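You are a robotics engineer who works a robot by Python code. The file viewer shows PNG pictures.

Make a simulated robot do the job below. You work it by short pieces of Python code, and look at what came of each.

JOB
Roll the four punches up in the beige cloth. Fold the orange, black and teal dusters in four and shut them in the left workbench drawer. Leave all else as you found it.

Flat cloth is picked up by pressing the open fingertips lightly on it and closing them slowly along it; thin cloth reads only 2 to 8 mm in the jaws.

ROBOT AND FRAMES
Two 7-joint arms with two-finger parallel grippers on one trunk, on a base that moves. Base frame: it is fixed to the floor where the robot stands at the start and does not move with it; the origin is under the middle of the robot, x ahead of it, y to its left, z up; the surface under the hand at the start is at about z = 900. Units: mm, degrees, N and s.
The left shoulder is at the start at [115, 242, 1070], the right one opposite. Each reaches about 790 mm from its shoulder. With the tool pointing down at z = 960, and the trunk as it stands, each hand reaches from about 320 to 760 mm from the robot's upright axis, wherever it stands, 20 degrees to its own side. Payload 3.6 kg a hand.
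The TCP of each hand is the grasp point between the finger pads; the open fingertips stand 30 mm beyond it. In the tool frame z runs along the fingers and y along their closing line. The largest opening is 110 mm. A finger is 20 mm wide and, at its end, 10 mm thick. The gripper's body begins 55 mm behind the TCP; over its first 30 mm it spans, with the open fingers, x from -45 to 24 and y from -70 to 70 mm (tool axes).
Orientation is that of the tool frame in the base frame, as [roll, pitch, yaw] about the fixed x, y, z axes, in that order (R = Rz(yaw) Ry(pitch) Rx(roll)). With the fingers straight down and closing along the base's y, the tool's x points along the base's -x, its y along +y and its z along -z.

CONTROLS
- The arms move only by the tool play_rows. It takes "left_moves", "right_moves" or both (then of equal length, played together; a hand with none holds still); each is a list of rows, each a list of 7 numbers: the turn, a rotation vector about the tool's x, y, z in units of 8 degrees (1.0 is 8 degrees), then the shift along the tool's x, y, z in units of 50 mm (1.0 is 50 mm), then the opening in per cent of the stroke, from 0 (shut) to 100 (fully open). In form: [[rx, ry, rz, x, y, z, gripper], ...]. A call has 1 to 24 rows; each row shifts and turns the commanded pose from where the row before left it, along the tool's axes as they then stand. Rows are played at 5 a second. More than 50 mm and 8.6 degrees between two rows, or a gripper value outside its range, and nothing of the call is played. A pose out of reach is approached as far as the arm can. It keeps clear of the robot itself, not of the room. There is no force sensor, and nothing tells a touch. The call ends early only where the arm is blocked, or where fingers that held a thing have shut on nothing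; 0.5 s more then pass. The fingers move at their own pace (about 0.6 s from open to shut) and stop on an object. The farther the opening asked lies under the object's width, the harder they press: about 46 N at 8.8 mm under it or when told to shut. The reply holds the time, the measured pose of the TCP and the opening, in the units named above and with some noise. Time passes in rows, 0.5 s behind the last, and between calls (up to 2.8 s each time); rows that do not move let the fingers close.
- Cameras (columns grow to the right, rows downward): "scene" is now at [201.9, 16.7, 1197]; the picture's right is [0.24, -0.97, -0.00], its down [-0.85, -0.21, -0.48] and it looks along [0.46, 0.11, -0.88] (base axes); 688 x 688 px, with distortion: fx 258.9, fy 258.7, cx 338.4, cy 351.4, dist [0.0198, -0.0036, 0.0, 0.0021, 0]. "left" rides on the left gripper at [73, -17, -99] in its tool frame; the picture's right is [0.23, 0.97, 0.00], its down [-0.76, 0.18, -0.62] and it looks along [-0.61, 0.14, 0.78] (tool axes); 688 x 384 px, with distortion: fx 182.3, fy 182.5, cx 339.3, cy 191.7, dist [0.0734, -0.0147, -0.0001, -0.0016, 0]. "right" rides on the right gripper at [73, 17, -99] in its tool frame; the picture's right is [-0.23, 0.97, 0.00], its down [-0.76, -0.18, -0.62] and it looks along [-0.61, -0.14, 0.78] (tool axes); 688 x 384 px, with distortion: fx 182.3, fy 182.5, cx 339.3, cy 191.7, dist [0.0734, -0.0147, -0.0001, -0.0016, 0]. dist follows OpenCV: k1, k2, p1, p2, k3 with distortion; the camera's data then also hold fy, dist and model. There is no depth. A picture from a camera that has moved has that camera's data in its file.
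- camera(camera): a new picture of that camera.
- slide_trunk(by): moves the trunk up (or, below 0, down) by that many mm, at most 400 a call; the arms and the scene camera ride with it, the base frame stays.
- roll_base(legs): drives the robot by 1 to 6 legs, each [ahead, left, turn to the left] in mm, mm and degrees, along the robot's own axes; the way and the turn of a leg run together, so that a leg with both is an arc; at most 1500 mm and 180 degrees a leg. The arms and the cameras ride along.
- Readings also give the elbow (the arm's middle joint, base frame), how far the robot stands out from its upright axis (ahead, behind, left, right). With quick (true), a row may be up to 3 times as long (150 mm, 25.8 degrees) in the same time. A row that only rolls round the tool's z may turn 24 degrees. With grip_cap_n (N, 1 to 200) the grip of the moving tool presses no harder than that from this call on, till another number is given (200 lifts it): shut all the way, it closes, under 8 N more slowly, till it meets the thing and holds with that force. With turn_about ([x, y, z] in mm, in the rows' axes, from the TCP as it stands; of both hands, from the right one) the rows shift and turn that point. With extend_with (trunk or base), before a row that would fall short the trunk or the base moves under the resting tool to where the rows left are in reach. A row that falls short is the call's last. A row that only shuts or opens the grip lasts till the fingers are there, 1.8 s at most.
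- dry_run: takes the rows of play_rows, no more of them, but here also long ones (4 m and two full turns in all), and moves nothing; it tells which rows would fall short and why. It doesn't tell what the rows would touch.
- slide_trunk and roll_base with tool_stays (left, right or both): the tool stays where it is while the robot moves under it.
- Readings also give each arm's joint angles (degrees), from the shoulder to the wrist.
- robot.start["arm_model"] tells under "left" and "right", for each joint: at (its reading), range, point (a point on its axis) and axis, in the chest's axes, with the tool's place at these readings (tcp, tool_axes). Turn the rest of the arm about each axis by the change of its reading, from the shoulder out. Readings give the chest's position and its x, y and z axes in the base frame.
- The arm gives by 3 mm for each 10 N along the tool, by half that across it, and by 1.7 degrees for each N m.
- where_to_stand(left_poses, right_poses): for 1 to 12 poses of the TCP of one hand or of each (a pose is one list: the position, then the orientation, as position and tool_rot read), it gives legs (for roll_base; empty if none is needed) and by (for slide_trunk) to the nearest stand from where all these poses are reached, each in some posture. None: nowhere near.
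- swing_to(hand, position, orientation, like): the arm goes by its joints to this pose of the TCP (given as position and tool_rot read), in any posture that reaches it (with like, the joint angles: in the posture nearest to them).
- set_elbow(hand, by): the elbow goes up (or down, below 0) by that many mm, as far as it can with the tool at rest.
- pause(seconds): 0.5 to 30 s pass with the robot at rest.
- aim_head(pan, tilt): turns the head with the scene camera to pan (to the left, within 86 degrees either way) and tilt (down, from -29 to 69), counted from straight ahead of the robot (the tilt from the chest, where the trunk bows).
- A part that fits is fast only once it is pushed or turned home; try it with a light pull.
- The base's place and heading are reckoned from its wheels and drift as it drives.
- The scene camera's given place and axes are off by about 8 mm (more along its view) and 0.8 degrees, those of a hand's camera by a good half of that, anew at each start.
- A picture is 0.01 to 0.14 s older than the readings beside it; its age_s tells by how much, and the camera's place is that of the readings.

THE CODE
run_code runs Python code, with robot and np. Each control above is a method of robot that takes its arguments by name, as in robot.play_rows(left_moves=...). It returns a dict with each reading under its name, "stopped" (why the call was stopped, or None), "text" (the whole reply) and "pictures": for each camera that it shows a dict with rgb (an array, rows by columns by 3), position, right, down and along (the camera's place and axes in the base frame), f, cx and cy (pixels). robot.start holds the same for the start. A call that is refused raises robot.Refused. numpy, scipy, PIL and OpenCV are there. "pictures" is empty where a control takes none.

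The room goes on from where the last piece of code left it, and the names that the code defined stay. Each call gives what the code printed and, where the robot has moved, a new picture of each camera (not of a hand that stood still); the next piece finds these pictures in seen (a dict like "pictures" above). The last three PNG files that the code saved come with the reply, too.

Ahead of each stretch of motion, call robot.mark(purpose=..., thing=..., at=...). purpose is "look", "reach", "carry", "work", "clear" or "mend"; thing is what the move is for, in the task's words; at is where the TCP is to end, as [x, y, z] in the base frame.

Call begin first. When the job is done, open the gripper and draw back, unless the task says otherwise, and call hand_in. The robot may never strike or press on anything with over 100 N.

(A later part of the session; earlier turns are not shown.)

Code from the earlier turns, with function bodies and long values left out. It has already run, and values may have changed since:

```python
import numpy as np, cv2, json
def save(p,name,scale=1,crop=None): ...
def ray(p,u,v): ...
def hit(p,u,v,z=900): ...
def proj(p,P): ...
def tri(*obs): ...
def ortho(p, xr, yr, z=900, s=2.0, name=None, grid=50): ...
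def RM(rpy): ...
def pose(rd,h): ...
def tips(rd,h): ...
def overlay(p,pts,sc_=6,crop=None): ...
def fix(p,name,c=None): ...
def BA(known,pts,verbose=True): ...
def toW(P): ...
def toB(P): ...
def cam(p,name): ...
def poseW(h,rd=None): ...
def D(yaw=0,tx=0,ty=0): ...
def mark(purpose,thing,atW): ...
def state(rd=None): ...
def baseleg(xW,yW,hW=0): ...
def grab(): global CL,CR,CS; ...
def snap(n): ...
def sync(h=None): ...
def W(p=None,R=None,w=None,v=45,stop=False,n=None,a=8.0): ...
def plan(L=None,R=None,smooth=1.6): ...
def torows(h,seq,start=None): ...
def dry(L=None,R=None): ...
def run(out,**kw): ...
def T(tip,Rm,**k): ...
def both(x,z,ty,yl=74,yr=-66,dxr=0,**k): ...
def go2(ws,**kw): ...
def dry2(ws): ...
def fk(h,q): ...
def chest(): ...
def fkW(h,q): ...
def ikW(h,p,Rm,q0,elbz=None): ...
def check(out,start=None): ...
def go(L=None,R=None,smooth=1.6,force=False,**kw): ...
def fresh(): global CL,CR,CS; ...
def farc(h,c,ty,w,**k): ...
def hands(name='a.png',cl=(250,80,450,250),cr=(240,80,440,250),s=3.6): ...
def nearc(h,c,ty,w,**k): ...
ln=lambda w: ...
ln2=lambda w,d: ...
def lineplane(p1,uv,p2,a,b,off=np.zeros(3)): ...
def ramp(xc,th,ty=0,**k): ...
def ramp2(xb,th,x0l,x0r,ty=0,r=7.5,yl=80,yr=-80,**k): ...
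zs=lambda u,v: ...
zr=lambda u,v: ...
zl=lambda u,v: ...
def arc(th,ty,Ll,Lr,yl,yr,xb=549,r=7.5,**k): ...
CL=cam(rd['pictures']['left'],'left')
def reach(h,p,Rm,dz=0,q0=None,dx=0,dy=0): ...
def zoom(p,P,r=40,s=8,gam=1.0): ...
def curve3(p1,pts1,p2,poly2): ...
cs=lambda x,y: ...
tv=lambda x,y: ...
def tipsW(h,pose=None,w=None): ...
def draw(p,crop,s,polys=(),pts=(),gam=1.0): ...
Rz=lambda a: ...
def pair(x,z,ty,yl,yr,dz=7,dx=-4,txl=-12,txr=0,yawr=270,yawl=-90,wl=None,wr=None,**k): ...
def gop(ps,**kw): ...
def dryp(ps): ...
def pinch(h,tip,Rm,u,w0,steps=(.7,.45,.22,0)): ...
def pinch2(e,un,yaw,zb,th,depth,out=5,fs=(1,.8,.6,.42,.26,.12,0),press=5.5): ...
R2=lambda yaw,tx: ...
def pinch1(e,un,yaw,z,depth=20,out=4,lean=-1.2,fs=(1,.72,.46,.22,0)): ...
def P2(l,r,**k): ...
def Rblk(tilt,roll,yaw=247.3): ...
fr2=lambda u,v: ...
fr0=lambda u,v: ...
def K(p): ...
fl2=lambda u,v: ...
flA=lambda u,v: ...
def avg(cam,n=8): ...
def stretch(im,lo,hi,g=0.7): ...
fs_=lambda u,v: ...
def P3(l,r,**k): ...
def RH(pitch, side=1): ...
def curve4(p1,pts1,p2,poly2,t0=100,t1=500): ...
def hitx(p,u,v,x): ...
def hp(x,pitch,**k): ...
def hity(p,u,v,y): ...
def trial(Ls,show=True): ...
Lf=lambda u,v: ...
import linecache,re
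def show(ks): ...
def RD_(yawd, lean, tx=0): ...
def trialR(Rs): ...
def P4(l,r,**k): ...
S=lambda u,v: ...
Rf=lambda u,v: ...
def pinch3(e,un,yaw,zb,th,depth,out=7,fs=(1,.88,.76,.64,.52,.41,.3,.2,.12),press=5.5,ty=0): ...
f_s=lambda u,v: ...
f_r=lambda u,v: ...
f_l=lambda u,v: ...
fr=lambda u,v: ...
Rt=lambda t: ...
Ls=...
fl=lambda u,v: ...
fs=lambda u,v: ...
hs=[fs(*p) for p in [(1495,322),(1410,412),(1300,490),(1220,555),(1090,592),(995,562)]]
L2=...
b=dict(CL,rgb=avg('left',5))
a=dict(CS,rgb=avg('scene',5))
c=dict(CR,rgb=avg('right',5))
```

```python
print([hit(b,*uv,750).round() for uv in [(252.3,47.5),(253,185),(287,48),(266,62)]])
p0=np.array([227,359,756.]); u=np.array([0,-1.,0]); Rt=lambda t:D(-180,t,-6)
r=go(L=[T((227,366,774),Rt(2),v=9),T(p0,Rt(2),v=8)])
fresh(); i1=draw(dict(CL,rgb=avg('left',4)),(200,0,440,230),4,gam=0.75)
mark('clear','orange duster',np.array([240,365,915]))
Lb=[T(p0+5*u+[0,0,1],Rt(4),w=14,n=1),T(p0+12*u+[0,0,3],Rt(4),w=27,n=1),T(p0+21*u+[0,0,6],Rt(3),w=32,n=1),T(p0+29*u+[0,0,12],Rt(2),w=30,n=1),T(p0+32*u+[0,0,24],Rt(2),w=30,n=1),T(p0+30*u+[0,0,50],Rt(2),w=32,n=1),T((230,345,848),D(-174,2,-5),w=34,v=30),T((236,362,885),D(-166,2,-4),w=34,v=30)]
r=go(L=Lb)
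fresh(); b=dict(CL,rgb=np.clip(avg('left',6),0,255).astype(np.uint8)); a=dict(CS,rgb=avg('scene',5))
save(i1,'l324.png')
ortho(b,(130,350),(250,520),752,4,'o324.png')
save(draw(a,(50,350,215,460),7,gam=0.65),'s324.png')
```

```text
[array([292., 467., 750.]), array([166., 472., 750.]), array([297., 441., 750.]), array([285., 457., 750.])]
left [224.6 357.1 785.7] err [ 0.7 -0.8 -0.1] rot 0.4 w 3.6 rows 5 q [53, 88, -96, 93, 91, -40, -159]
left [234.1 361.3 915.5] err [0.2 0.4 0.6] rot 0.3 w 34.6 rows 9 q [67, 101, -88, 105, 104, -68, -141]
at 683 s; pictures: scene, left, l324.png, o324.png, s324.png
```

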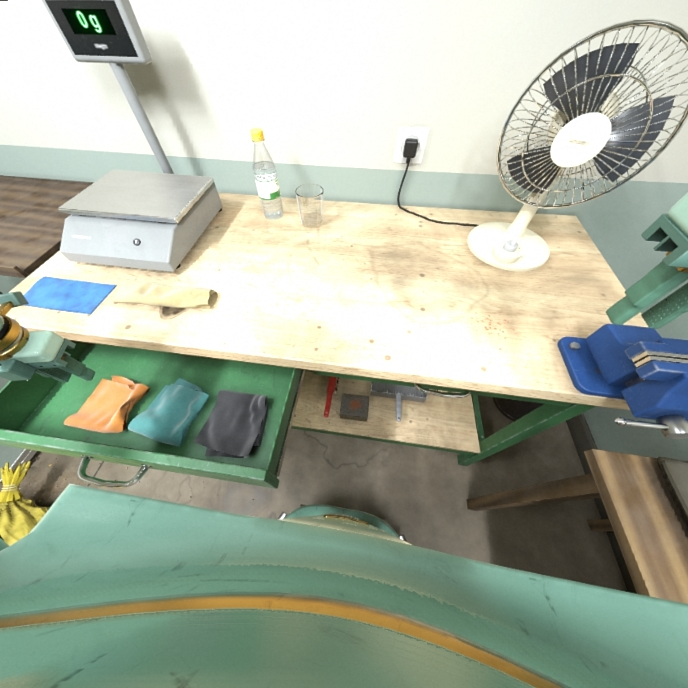

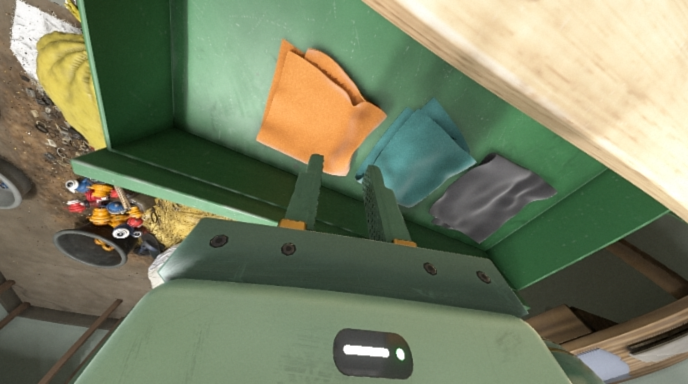

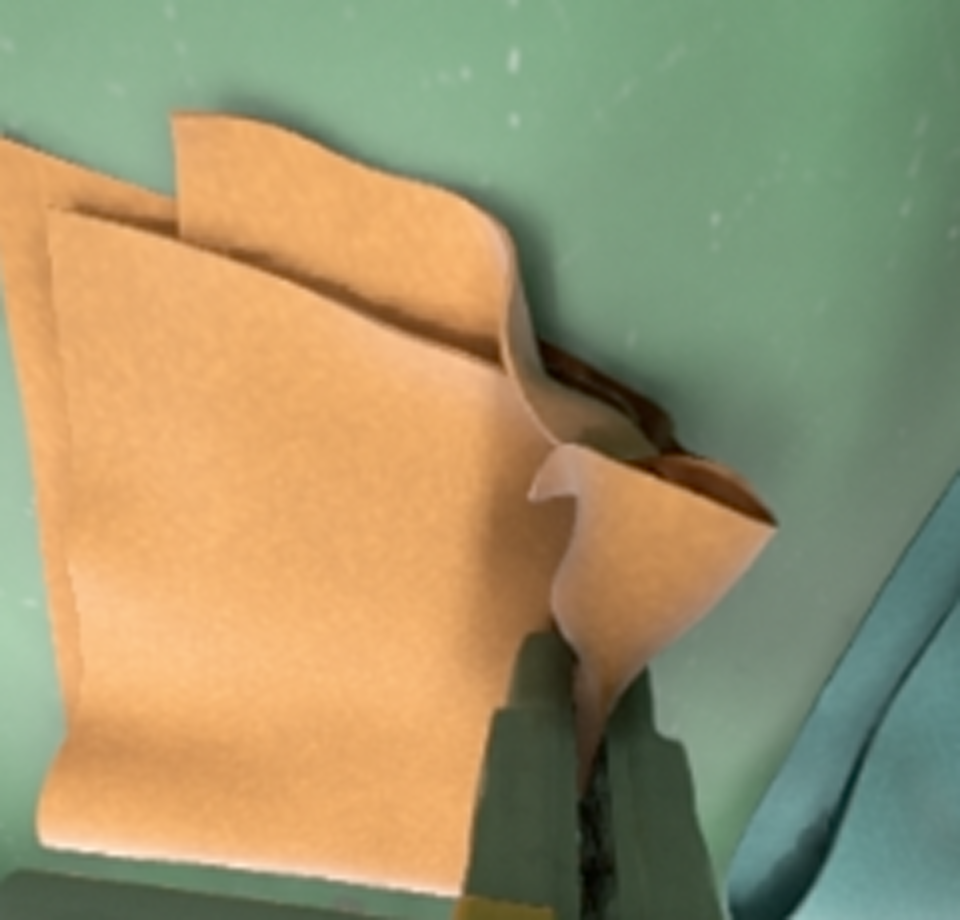

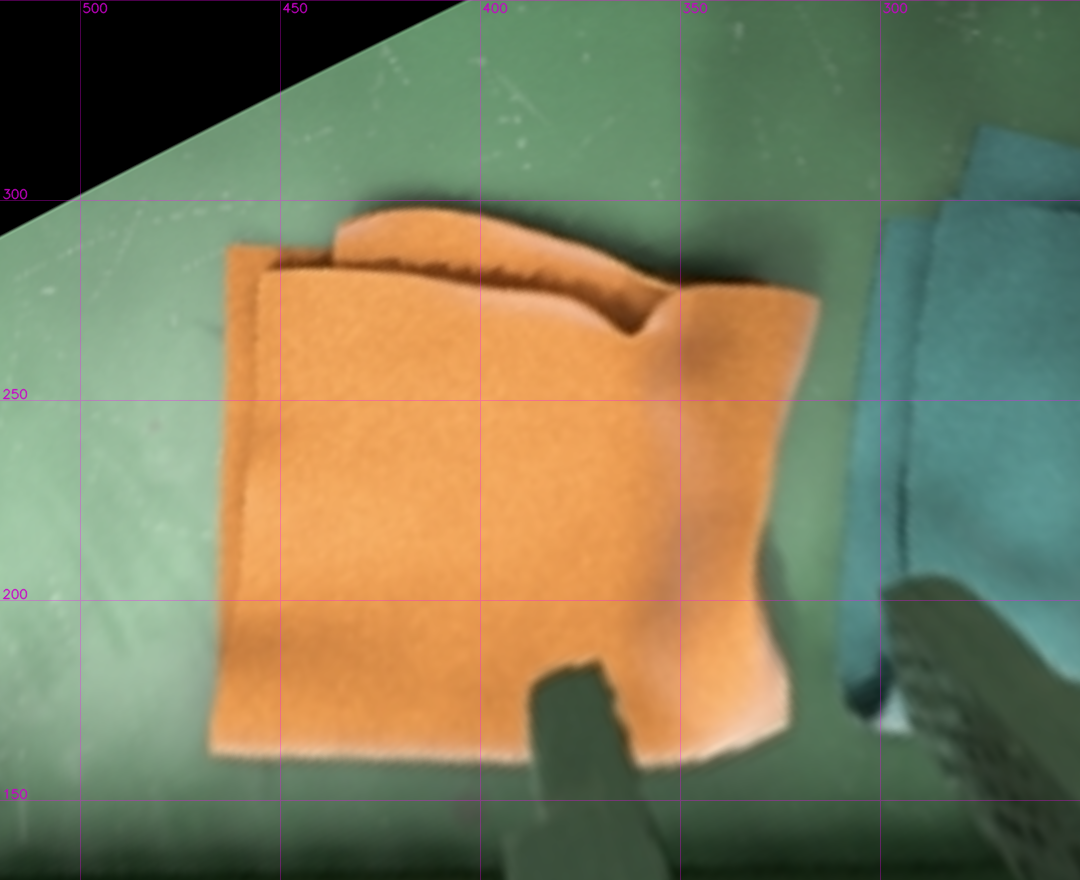

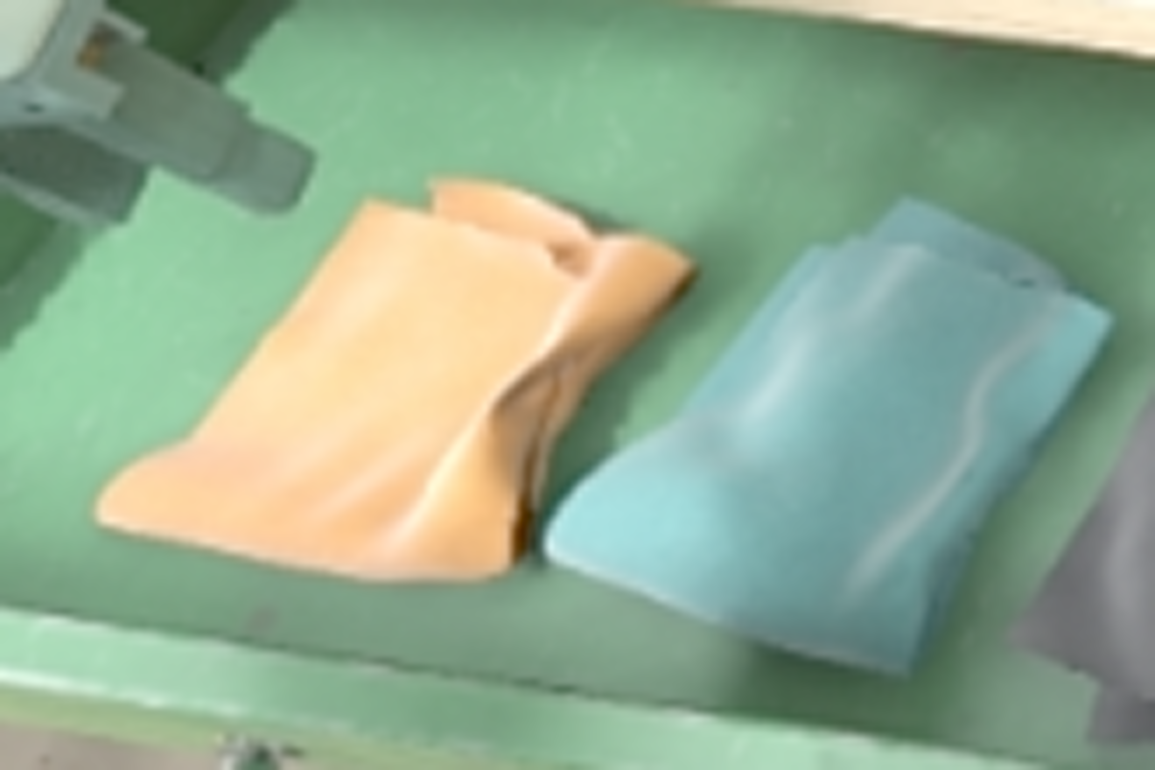

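```python
b=dict(CL,rgb=avg('left',8)); a=dict(CS,rgb=avg('scene',8)); c=dict(CR,rgb=avg('right',8))
save(draw(b,(245,30,405,190),7,gam=1.0),'l325.png')
save(draw(a,(55,365,165,445),11,gam=1.0),'s325.png')
save(draw(c,(5,135,115,215),11,gam=0.7),'r325.png')
```

```text
at 683 s; pictures: l325.png, s325.png, r325.png
```

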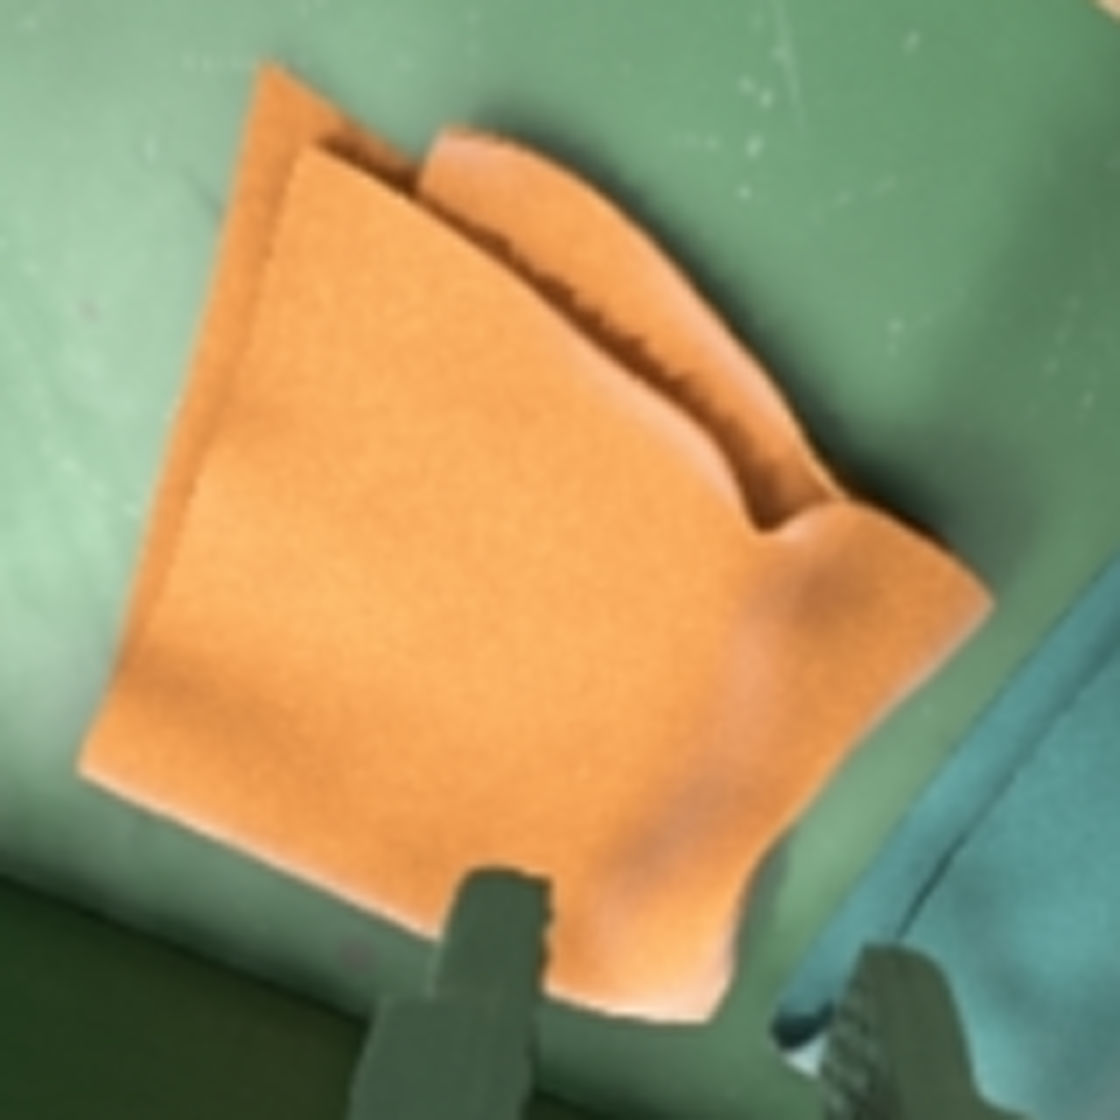

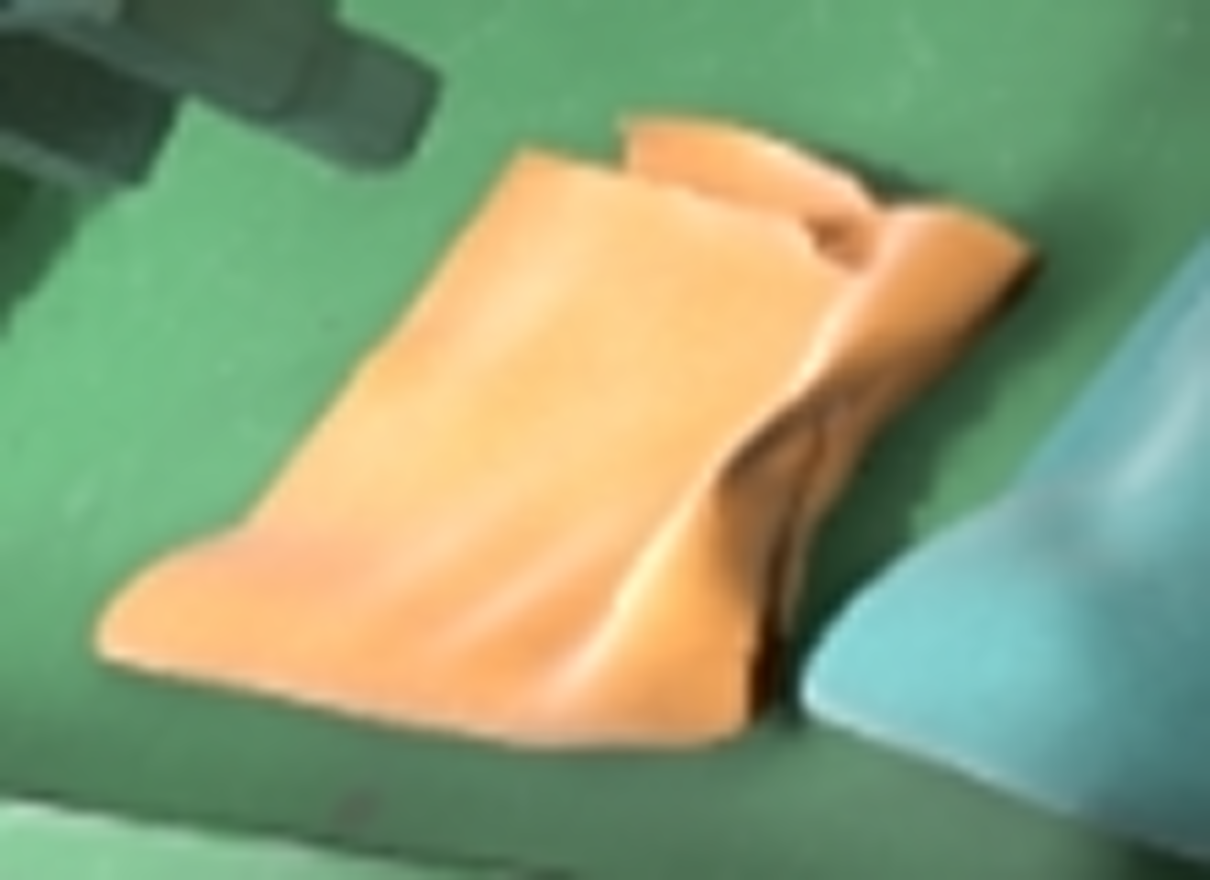

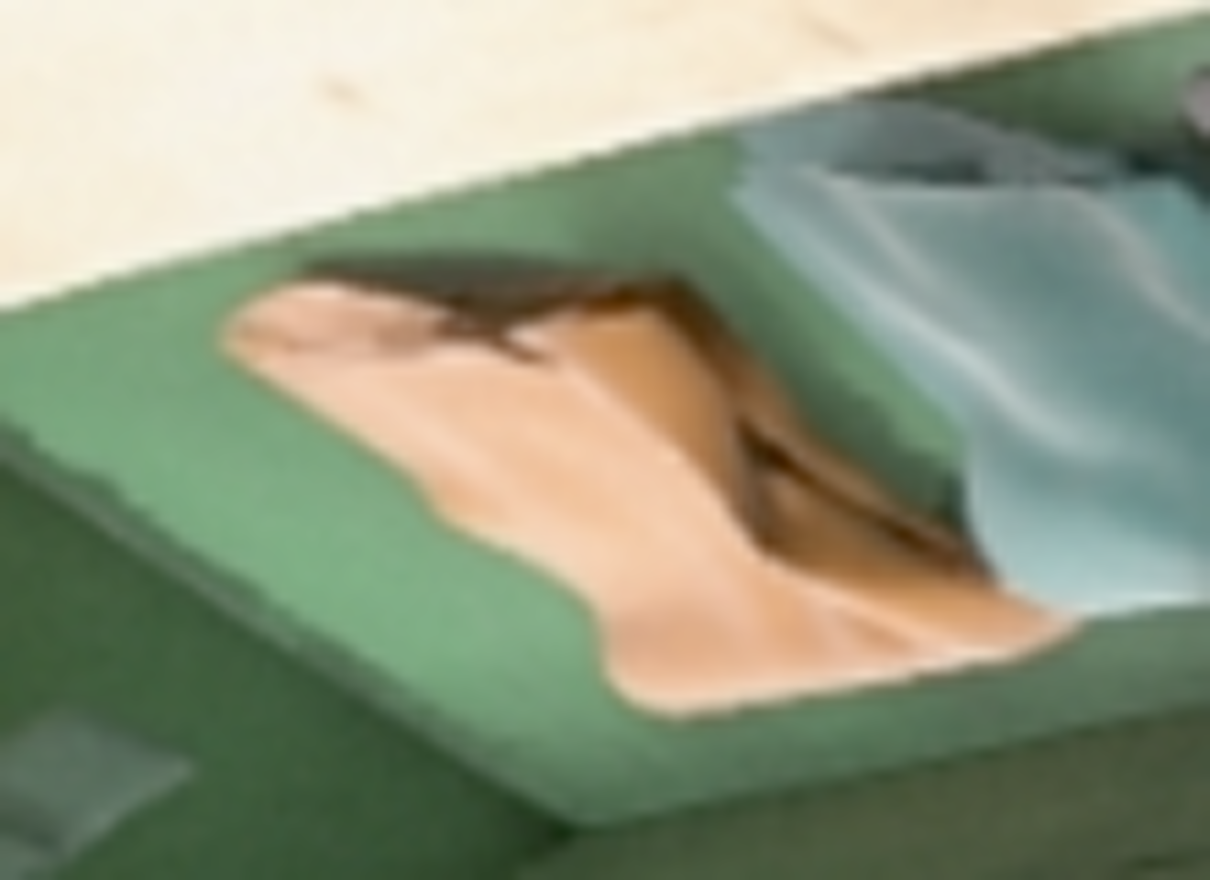

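```python
fl=lambda u,v:(245+u/7-.5,30+v/7-.5); fs=lambda u,v:(55+u/11-.5,365+v/11-.5); fr=lambda u,v:(5+u/11-.5,135+v/11-.5)
el=[fl(*p) for p in [(993,600),(920,680),(850,750),(800,815),(755,870),(738,930),(715,1015)]]
es=[fs(*p) for p in [(1035,248),(930,330),(820,390),(760,425),(722,475),(745,590),(750,715)]]
er=[fr(*p) for p in [(655,305),(735,420),(740,500),(760,555),(900,590),(1075,625)]]
print(curve4(b,el,a,es,150,330))
print(curve4(b,el,c,er,150,330))
print('ref hem corner',tri((b,*fl(265,60)),(a,*fs(520,150))),tri((b,*fl(265,60)),(c,*fr(220,340))))
print('spine corner',tri((b,*fl(80,768)),(a,*fs(97,650))),tri((b,*fl(80,768)),(c,*fr(665,715))))
print('L3 corner',tri((b,*fl(442,130)),(a,*fs(620,120))))
print('kink',tri((b,*fl(765,530)),(a,*fs(855,270))),tri((b,*fl(765,530)),(c,*fr(550,362))))
```

```text
[[276.3 318.8 761.6   0. ]
 [259.1 324.4 766.2   0.1]
 [243.3 331.1 772.6   0.1]
 [229.5 334.7 777.8   0.1]
 [212.3 334.7 767.5   0.1]
 [194.1 328.4 755.4   0.1]
 [172.3 322.8 754.5   4.7]]
[[276.2 318.5 760.7   0.2]
 [258.7 323.7 763.8   0.2]
 [242.4 330.  768.3   0.1]
 [229.2 334.4 776.8   0. ]
 [217.1 338.1 781.8   0. ]
 [201.9 333.4 775.4   0.1]
 [176.3 325.1 762.9   0.1]]
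ref hem corner (array([293. , 461.7, 748.6]), [4.8, 4.8]) (array([290. , 464.9, 745.7]), [1.4, 1.4])
spine corner (array([170.2, 462.7, 758.6]), [4.2, 4.2]) (array([168.1, 464.9, 760.7]), [0.6, 0.6])
L3 corner (array([298.7, 432.2, 759.3]), [5.5, 5.5])
kink (array([272.3, 359.7, 754.7]), [5.5, 5.5]) (array([269. , 362.6, 760.3]), [1.2, 1.2])
at 683 s; pictures: none, as the robot has not moved
```

```python
Rm=D(-100,0,2)
mark('work','orange duster: pat the folded edge flat',np.array([224,336,782]))
Ls=[T((228,356,835),D(-130,0,0),w=24,v=25,a=8.4),T((224,350,790),Rm,w=16,v=20,a=8.4),T((223,343,769),Rm,v=12),T((223,336,751.5),Rm,v=9,stop=True),W(n=2,stop=True)]
r=go(L=Ls)
fresh(); i1=draw(dict(CL,rgb=avg('left',4)),(230,20,470,250),4,gam=0.9)
mark('clear','orange duster',np.array([218,335,915]))
r=go(L=[T((223,335,775),Rm,v=14),T((222,335,840),D(-95,0,0),w=24,v=30),T((218,335,885),D(-90,0,-4),w=30,v=30)])
fresh(); b=dict(CL,rgb=avg('left',8)); a=dict(CS,rgb=avg('scene',8)); c=dict(CR,rgb=avg('right',8))
save(np.hstack([i1,draw(b,(230,0,470,230),4,gam=0.9)]),'l326.png')
save(draw(a,(55,365,165,445),11,gam=1.0),'s326.png')
save(draw(c,(5,135,115,215),11,gam=0.7),'r326.png')
```

```text
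left [224.7 335.6 782.1] err [ 0.7 -0.4  0.6] rot 0.4 w 15.6 rows 14 q [54, 85, -94, 92, 98, -54, -76]
left [217.1 334.6 915.4] err [ 1.2 -0.4  0.5] rot 0.3 w 29.5 rows 6 q [65, 104, -87, 112, 104, -67, -63]
at 688 s; pictures: scene, left, l326.png, s326.png, r326.png
```

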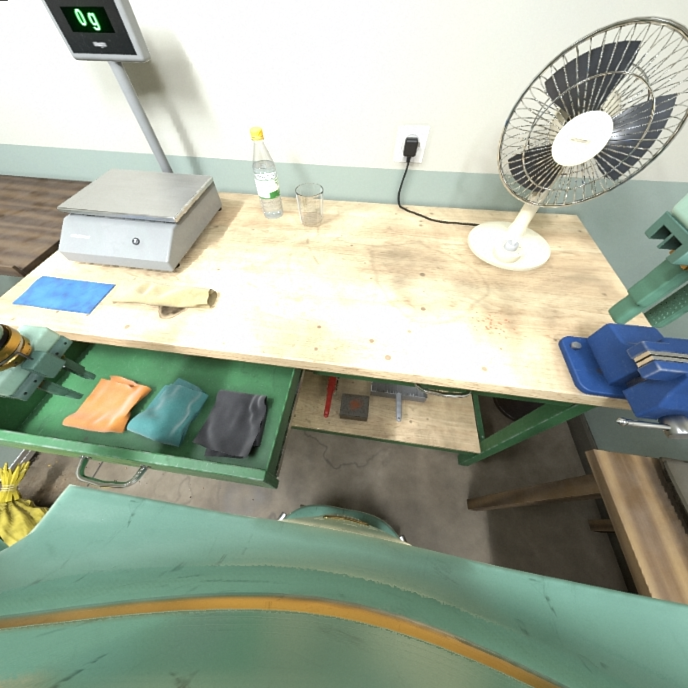

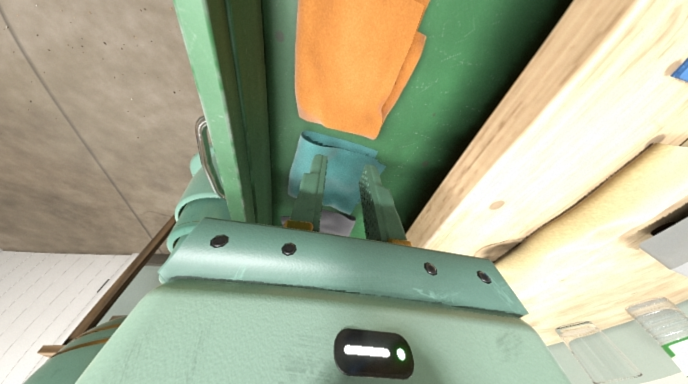

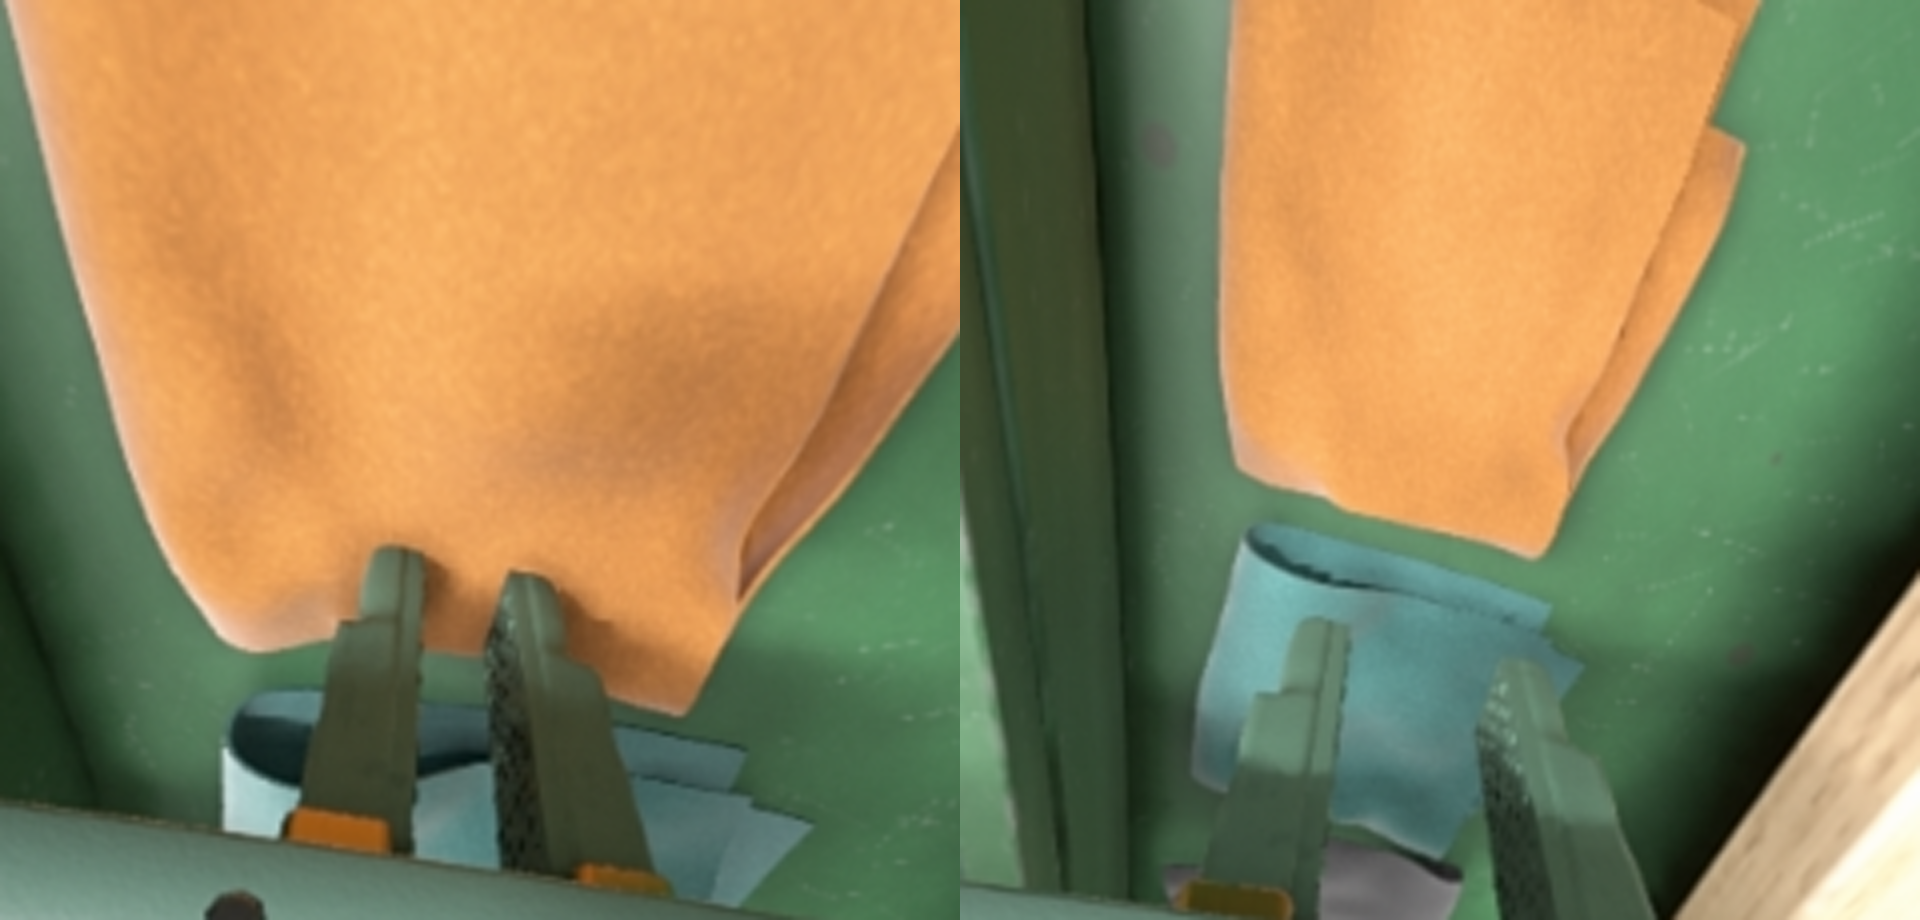

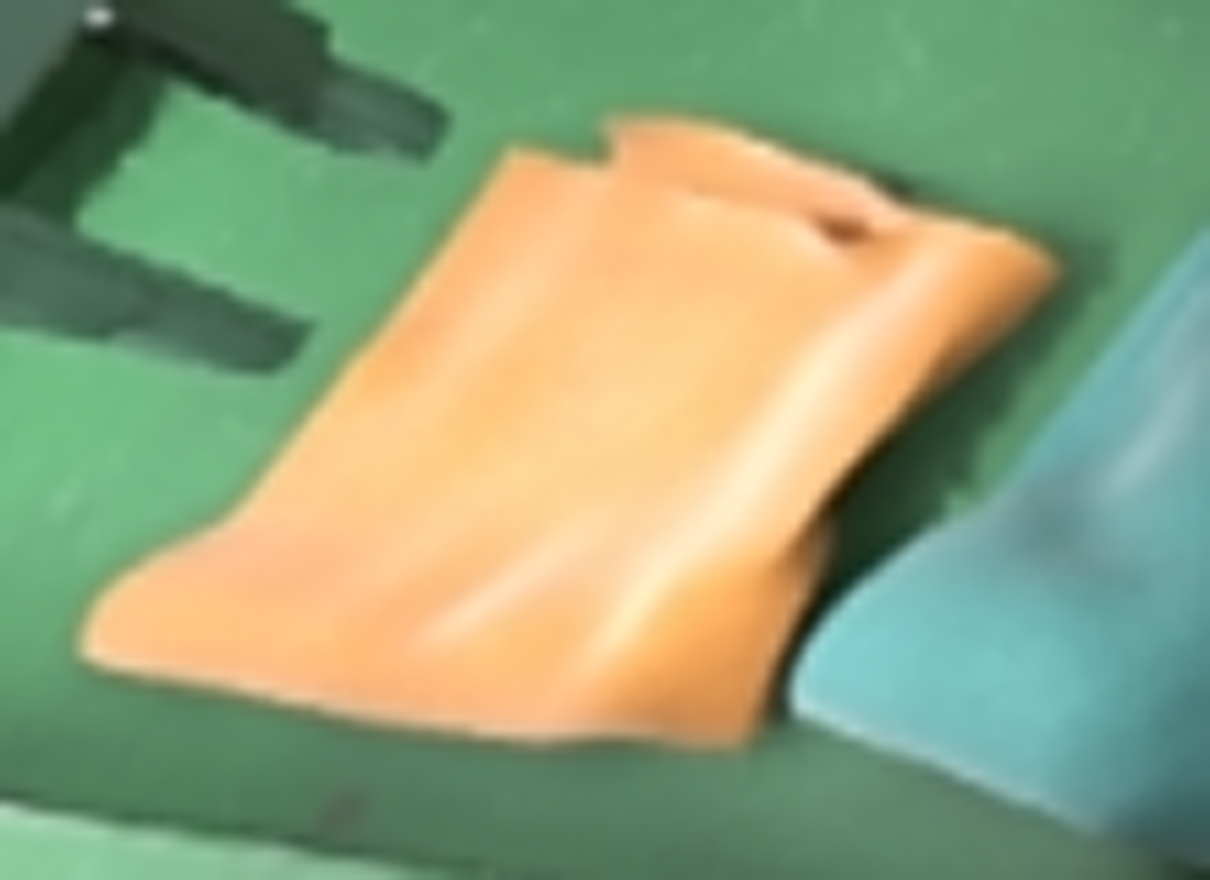

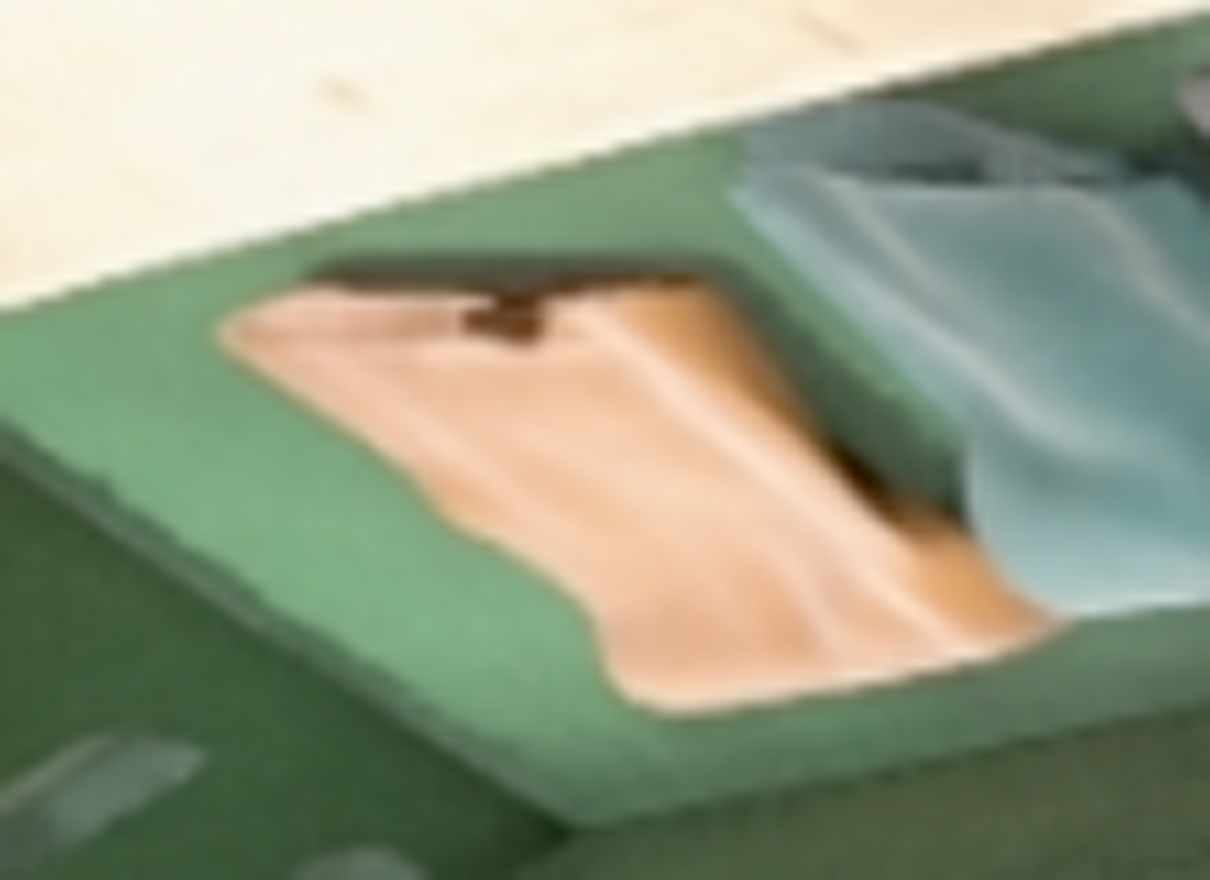

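```python
ks=[k for k in range(1,420) if linecache.getlines('code%d'%k) and 'hp(' in ''.join(linecache.getlines('code%d'%k))]
print(ks)
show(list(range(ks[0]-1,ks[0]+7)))
state()
```

```text
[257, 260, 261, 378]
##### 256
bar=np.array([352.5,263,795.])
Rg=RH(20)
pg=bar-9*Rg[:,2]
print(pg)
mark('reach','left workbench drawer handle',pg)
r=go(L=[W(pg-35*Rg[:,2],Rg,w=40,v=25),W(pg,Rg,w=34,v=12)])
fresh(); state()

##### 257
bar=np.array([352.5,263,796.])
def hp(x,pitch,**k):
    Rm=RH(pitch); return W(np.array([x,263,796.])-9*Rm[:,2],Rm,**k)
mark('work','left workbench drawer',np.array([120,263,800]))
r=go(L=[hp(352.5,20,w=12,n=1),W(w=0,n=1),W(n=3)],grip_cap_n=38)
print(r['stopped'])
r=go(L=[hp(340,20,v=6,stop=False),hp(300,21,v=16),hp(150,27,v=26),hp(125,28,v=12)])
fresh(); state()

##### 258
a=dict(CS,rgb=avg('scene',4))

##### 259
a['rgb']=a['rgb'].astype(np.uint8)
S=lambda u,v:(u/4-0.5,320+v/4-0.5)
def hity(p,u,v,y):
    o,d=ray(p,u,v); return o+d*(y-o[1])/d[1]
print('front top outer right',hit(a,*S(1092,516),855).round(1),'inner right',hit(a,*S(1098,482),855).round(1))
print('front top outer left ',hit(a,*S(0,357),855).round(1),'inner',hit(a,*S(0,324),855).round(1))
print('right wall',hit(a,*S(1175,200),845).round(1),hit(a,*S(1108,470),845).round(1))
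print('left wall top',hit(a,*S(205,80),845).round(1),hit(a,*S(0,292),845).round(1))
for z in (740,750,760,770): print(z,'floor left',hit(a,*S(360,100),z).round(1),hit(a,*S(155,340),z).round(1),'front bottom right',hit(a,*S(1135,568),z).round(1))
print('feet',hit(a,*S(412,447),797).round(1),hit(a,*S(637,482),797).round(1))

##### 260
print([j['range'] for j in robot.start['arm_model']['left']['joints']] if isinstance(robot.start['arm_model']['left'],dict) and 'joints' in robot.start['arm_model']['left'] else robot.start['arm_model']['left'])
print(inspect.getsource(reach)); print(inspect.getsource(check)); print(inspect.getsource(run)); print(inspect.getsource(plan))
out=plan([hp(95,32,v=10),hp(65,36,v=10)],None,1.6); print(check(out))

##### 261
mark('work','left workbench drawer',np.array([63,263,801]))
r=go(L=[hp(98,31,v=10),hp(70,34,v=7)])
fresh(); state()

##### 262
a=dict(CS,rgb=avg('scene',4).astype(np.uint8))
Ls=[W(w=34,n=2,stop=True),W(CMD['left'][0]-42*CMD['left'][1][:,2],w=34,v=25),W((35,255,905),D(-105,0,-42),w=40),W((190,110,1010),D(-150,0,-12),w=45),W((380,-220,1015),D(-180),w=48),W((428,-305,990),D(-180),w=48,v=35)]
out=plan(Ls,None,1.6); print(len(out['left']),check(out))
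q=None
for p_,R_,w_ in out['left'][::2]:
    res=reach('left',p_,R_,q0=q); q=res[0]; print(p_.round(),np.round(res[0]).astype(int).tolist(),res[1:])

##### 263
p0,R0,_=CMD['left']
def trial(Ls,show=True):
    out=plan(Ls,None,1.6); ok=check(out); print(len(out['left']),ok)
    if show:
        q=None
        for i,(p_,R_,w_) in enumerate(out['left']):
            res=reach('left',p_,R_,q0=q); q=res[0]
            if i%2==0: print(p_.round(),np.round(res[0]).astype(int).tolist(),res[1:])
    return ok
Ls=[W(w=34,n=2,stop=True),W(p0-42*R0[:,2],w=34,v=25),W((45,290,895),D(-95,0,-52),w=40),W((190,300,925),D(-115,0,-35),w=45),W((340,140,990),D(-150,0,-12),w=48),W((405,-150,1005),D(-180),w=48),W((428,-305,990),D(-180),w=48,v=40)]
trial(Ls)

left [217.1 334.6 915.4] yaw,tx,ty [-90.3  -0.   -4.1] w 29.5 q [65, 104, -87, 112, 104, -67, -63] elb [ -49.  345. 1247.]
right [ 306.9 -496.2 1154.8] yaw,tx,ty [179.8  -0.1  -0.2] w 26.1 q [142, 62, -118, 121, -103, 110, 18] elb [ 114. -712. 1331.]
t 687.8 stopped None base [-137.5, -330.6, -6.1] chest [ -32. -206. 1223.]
at 688 s; pictures: none, as the robot has not moved
```

```python
pts=[(70,263,796),(70,303,796),(70,223,796)]
save(np.hstack([draw(b,(160,90,280,220),6,pts=pts),draw(a,(60,420,190,550),6,pts=pts)]),'h327.png')
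Rg=RH(34); pg=hp(70,34)['p']
La=[W((140,315,945),D(-90,0,-22),w=34,v=34),W((55,285,905),D(-90,0,-44),w=36,v=32),W(pg-46*Rg[:,2]+[0,0,3],Rg,w=36,v=26),W(pg-26*Rg[:,2],Rg,w=36,v=12)]
Lb=[W(pg,Rg,w=34,v=10,stop=True),hp(98,31,v=10),hp(150,27,v=22),hp(300,21,v=24),hp(340,20,v=12),hp(353,20,v=5)]
print(trial(La+Lb,False))
```

```text
32 True
True
at 688 s; pictures: scene, h327.png
```

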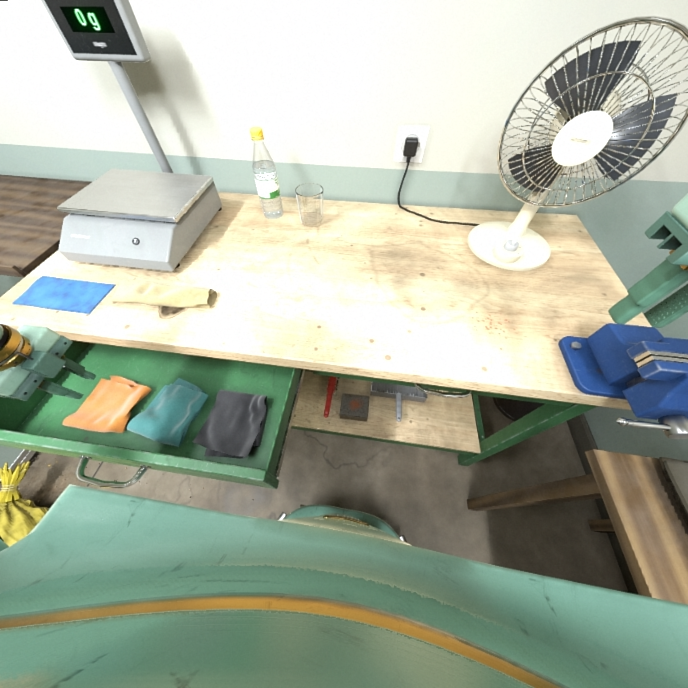

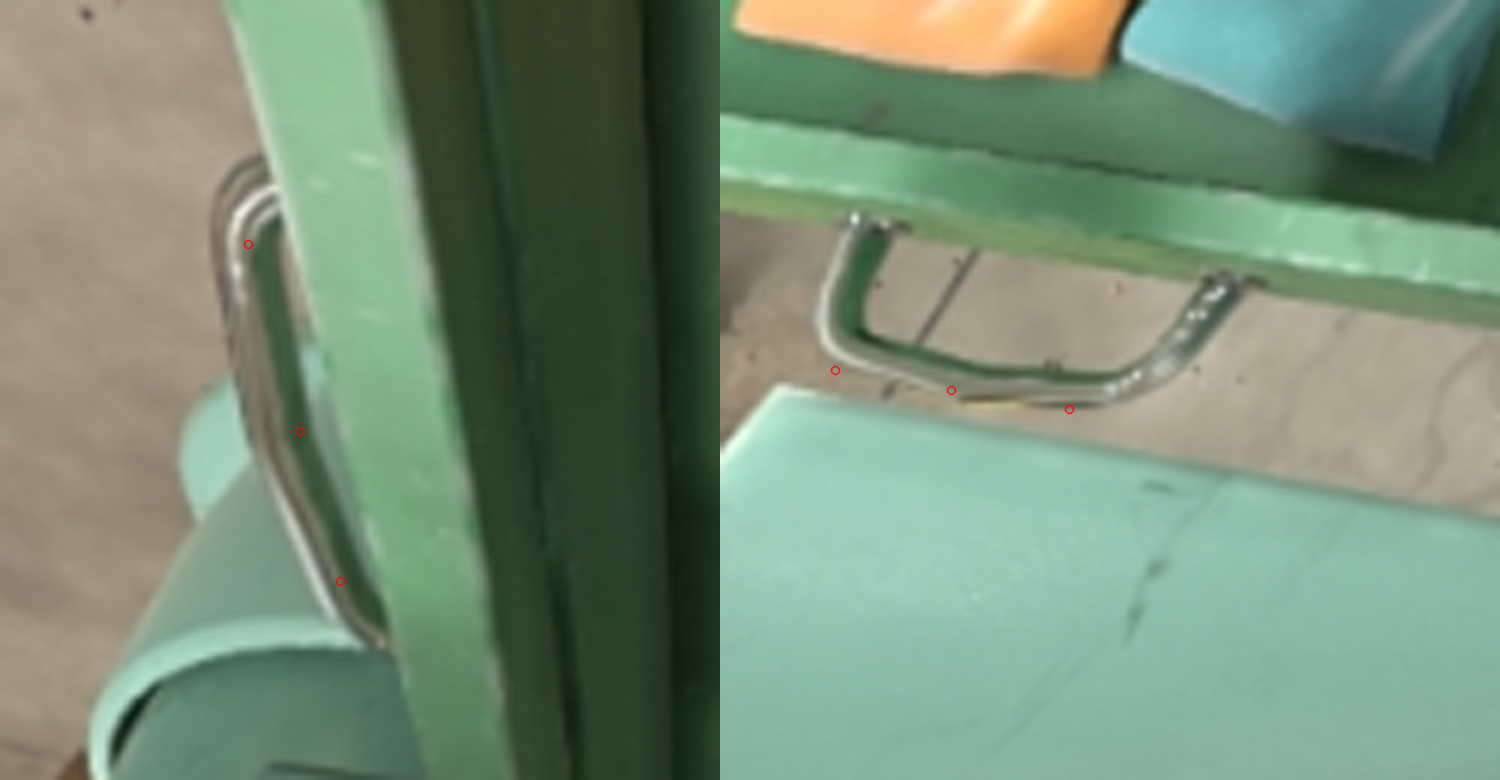

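```python
mark('reach','left workbench drawer handle',pg)
r=go(L=La)
fresh(); b=dict(CL,rgb=avg('left',5)); a=dict(CS,rgb=avg('scene',4))
save(np.hstack([draw(b,(230,0,470,260),3.5,pts=pts),draw(a,(0,380,182,562),5,pts=pts)]),'h328.png')
```

```text
left [ 42.2 263.4 815.3] err [ 1.2  0.4 -0.3] rot 0.2 w 35.5 rows 11 q [42, 86, -147, 110, 69, 96, -142]
at 691 s; pictures: scene, left, h328.png
```

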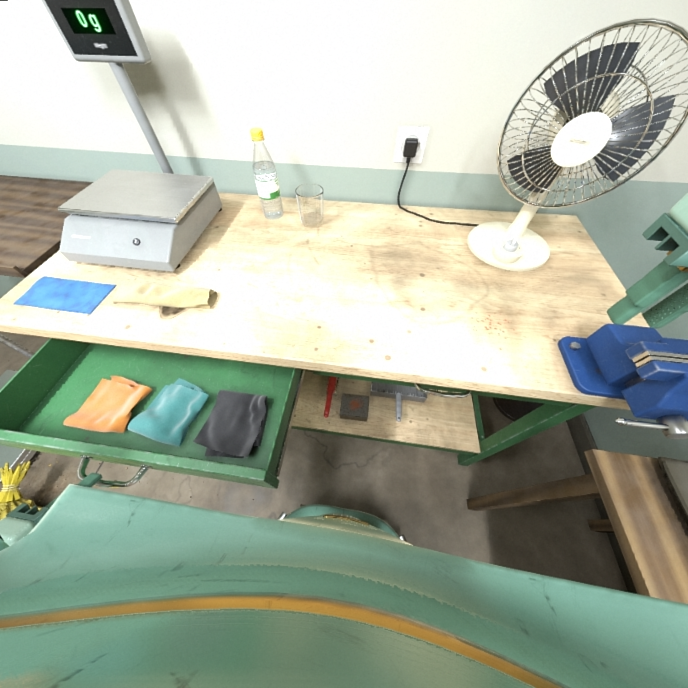

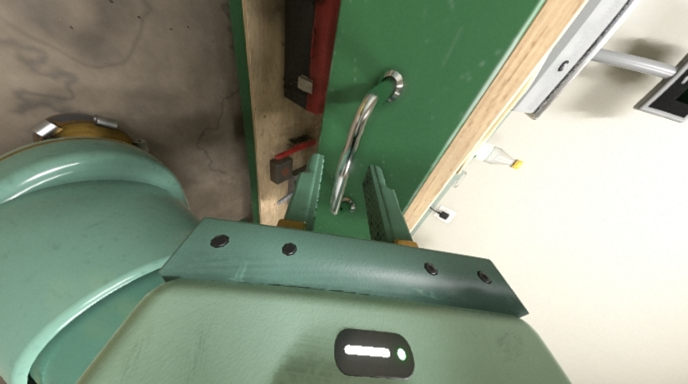

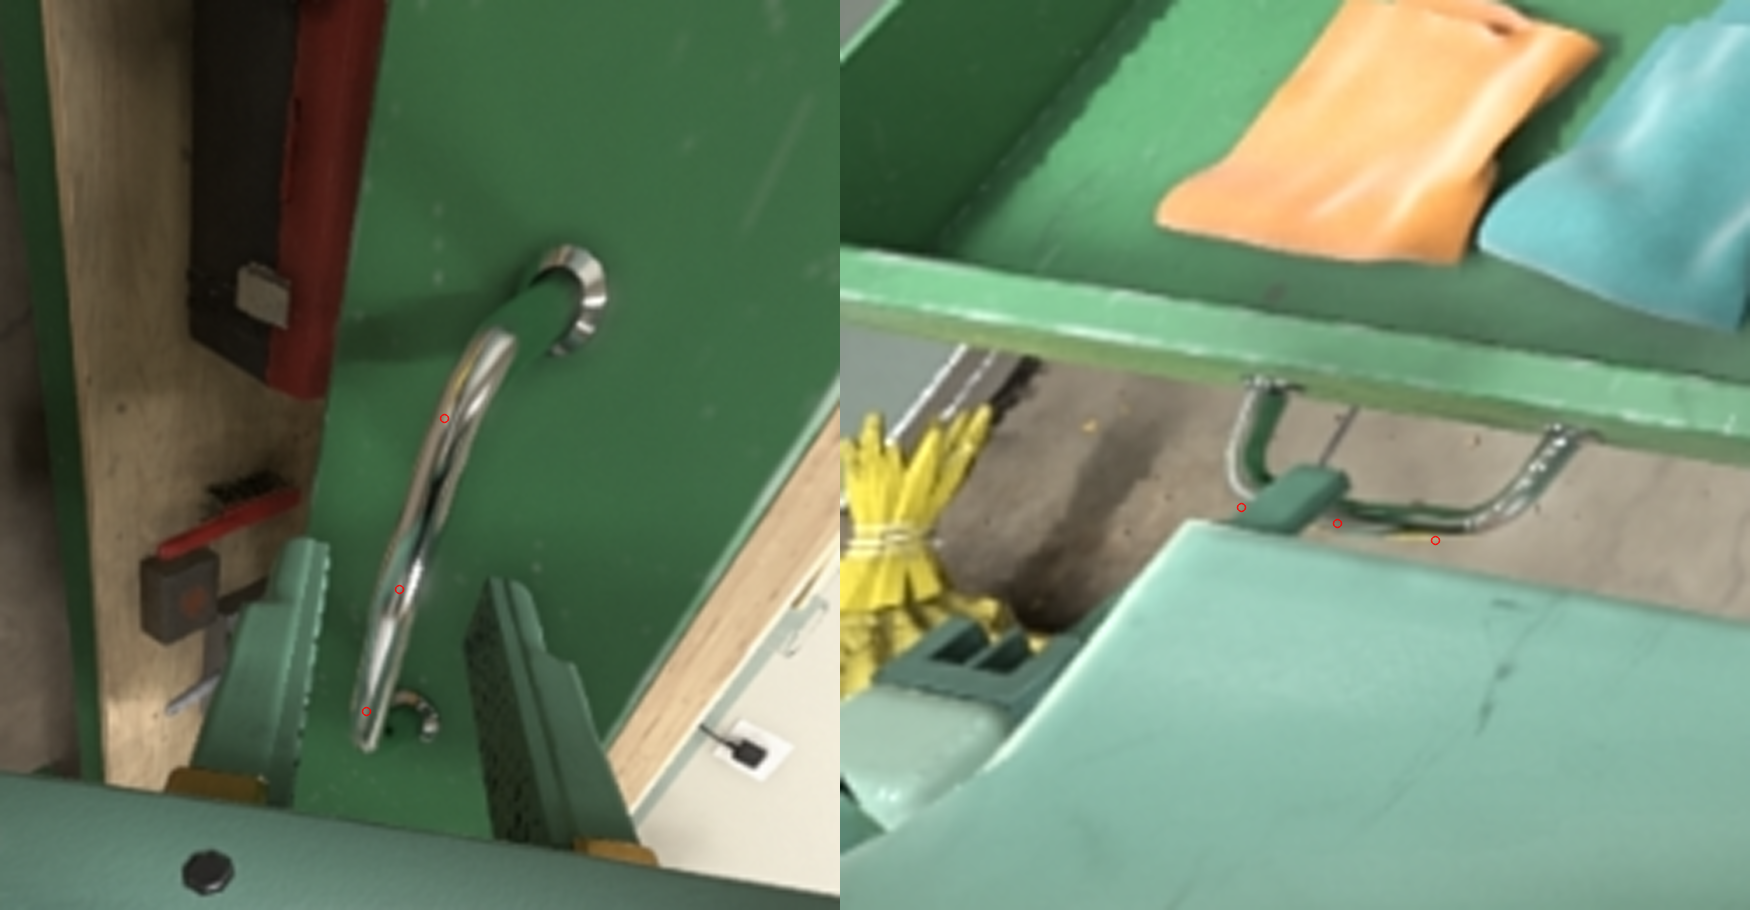

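```python
a=dict(CS,rgb=np.clip(avg('scene',10),0,255).astype(np.uint8))
a2=dict(a,rgb=(255*(a['rgb']/255.)**0.7).astype(np.uint8))
ortho(a2,(120,350),(-50,520),753,2.6,'o329.png')
save(draw(a,(100,265,235,335),10,gam=1.5),'s329.png')
c=dict(CR,rgb=avg('right',8)); save(draw(c,(10,115,210,215),7,gam=0.6),'r329.png')
```

```text
at 691 s; pictures: o329.png, s329.png, r329.png
```

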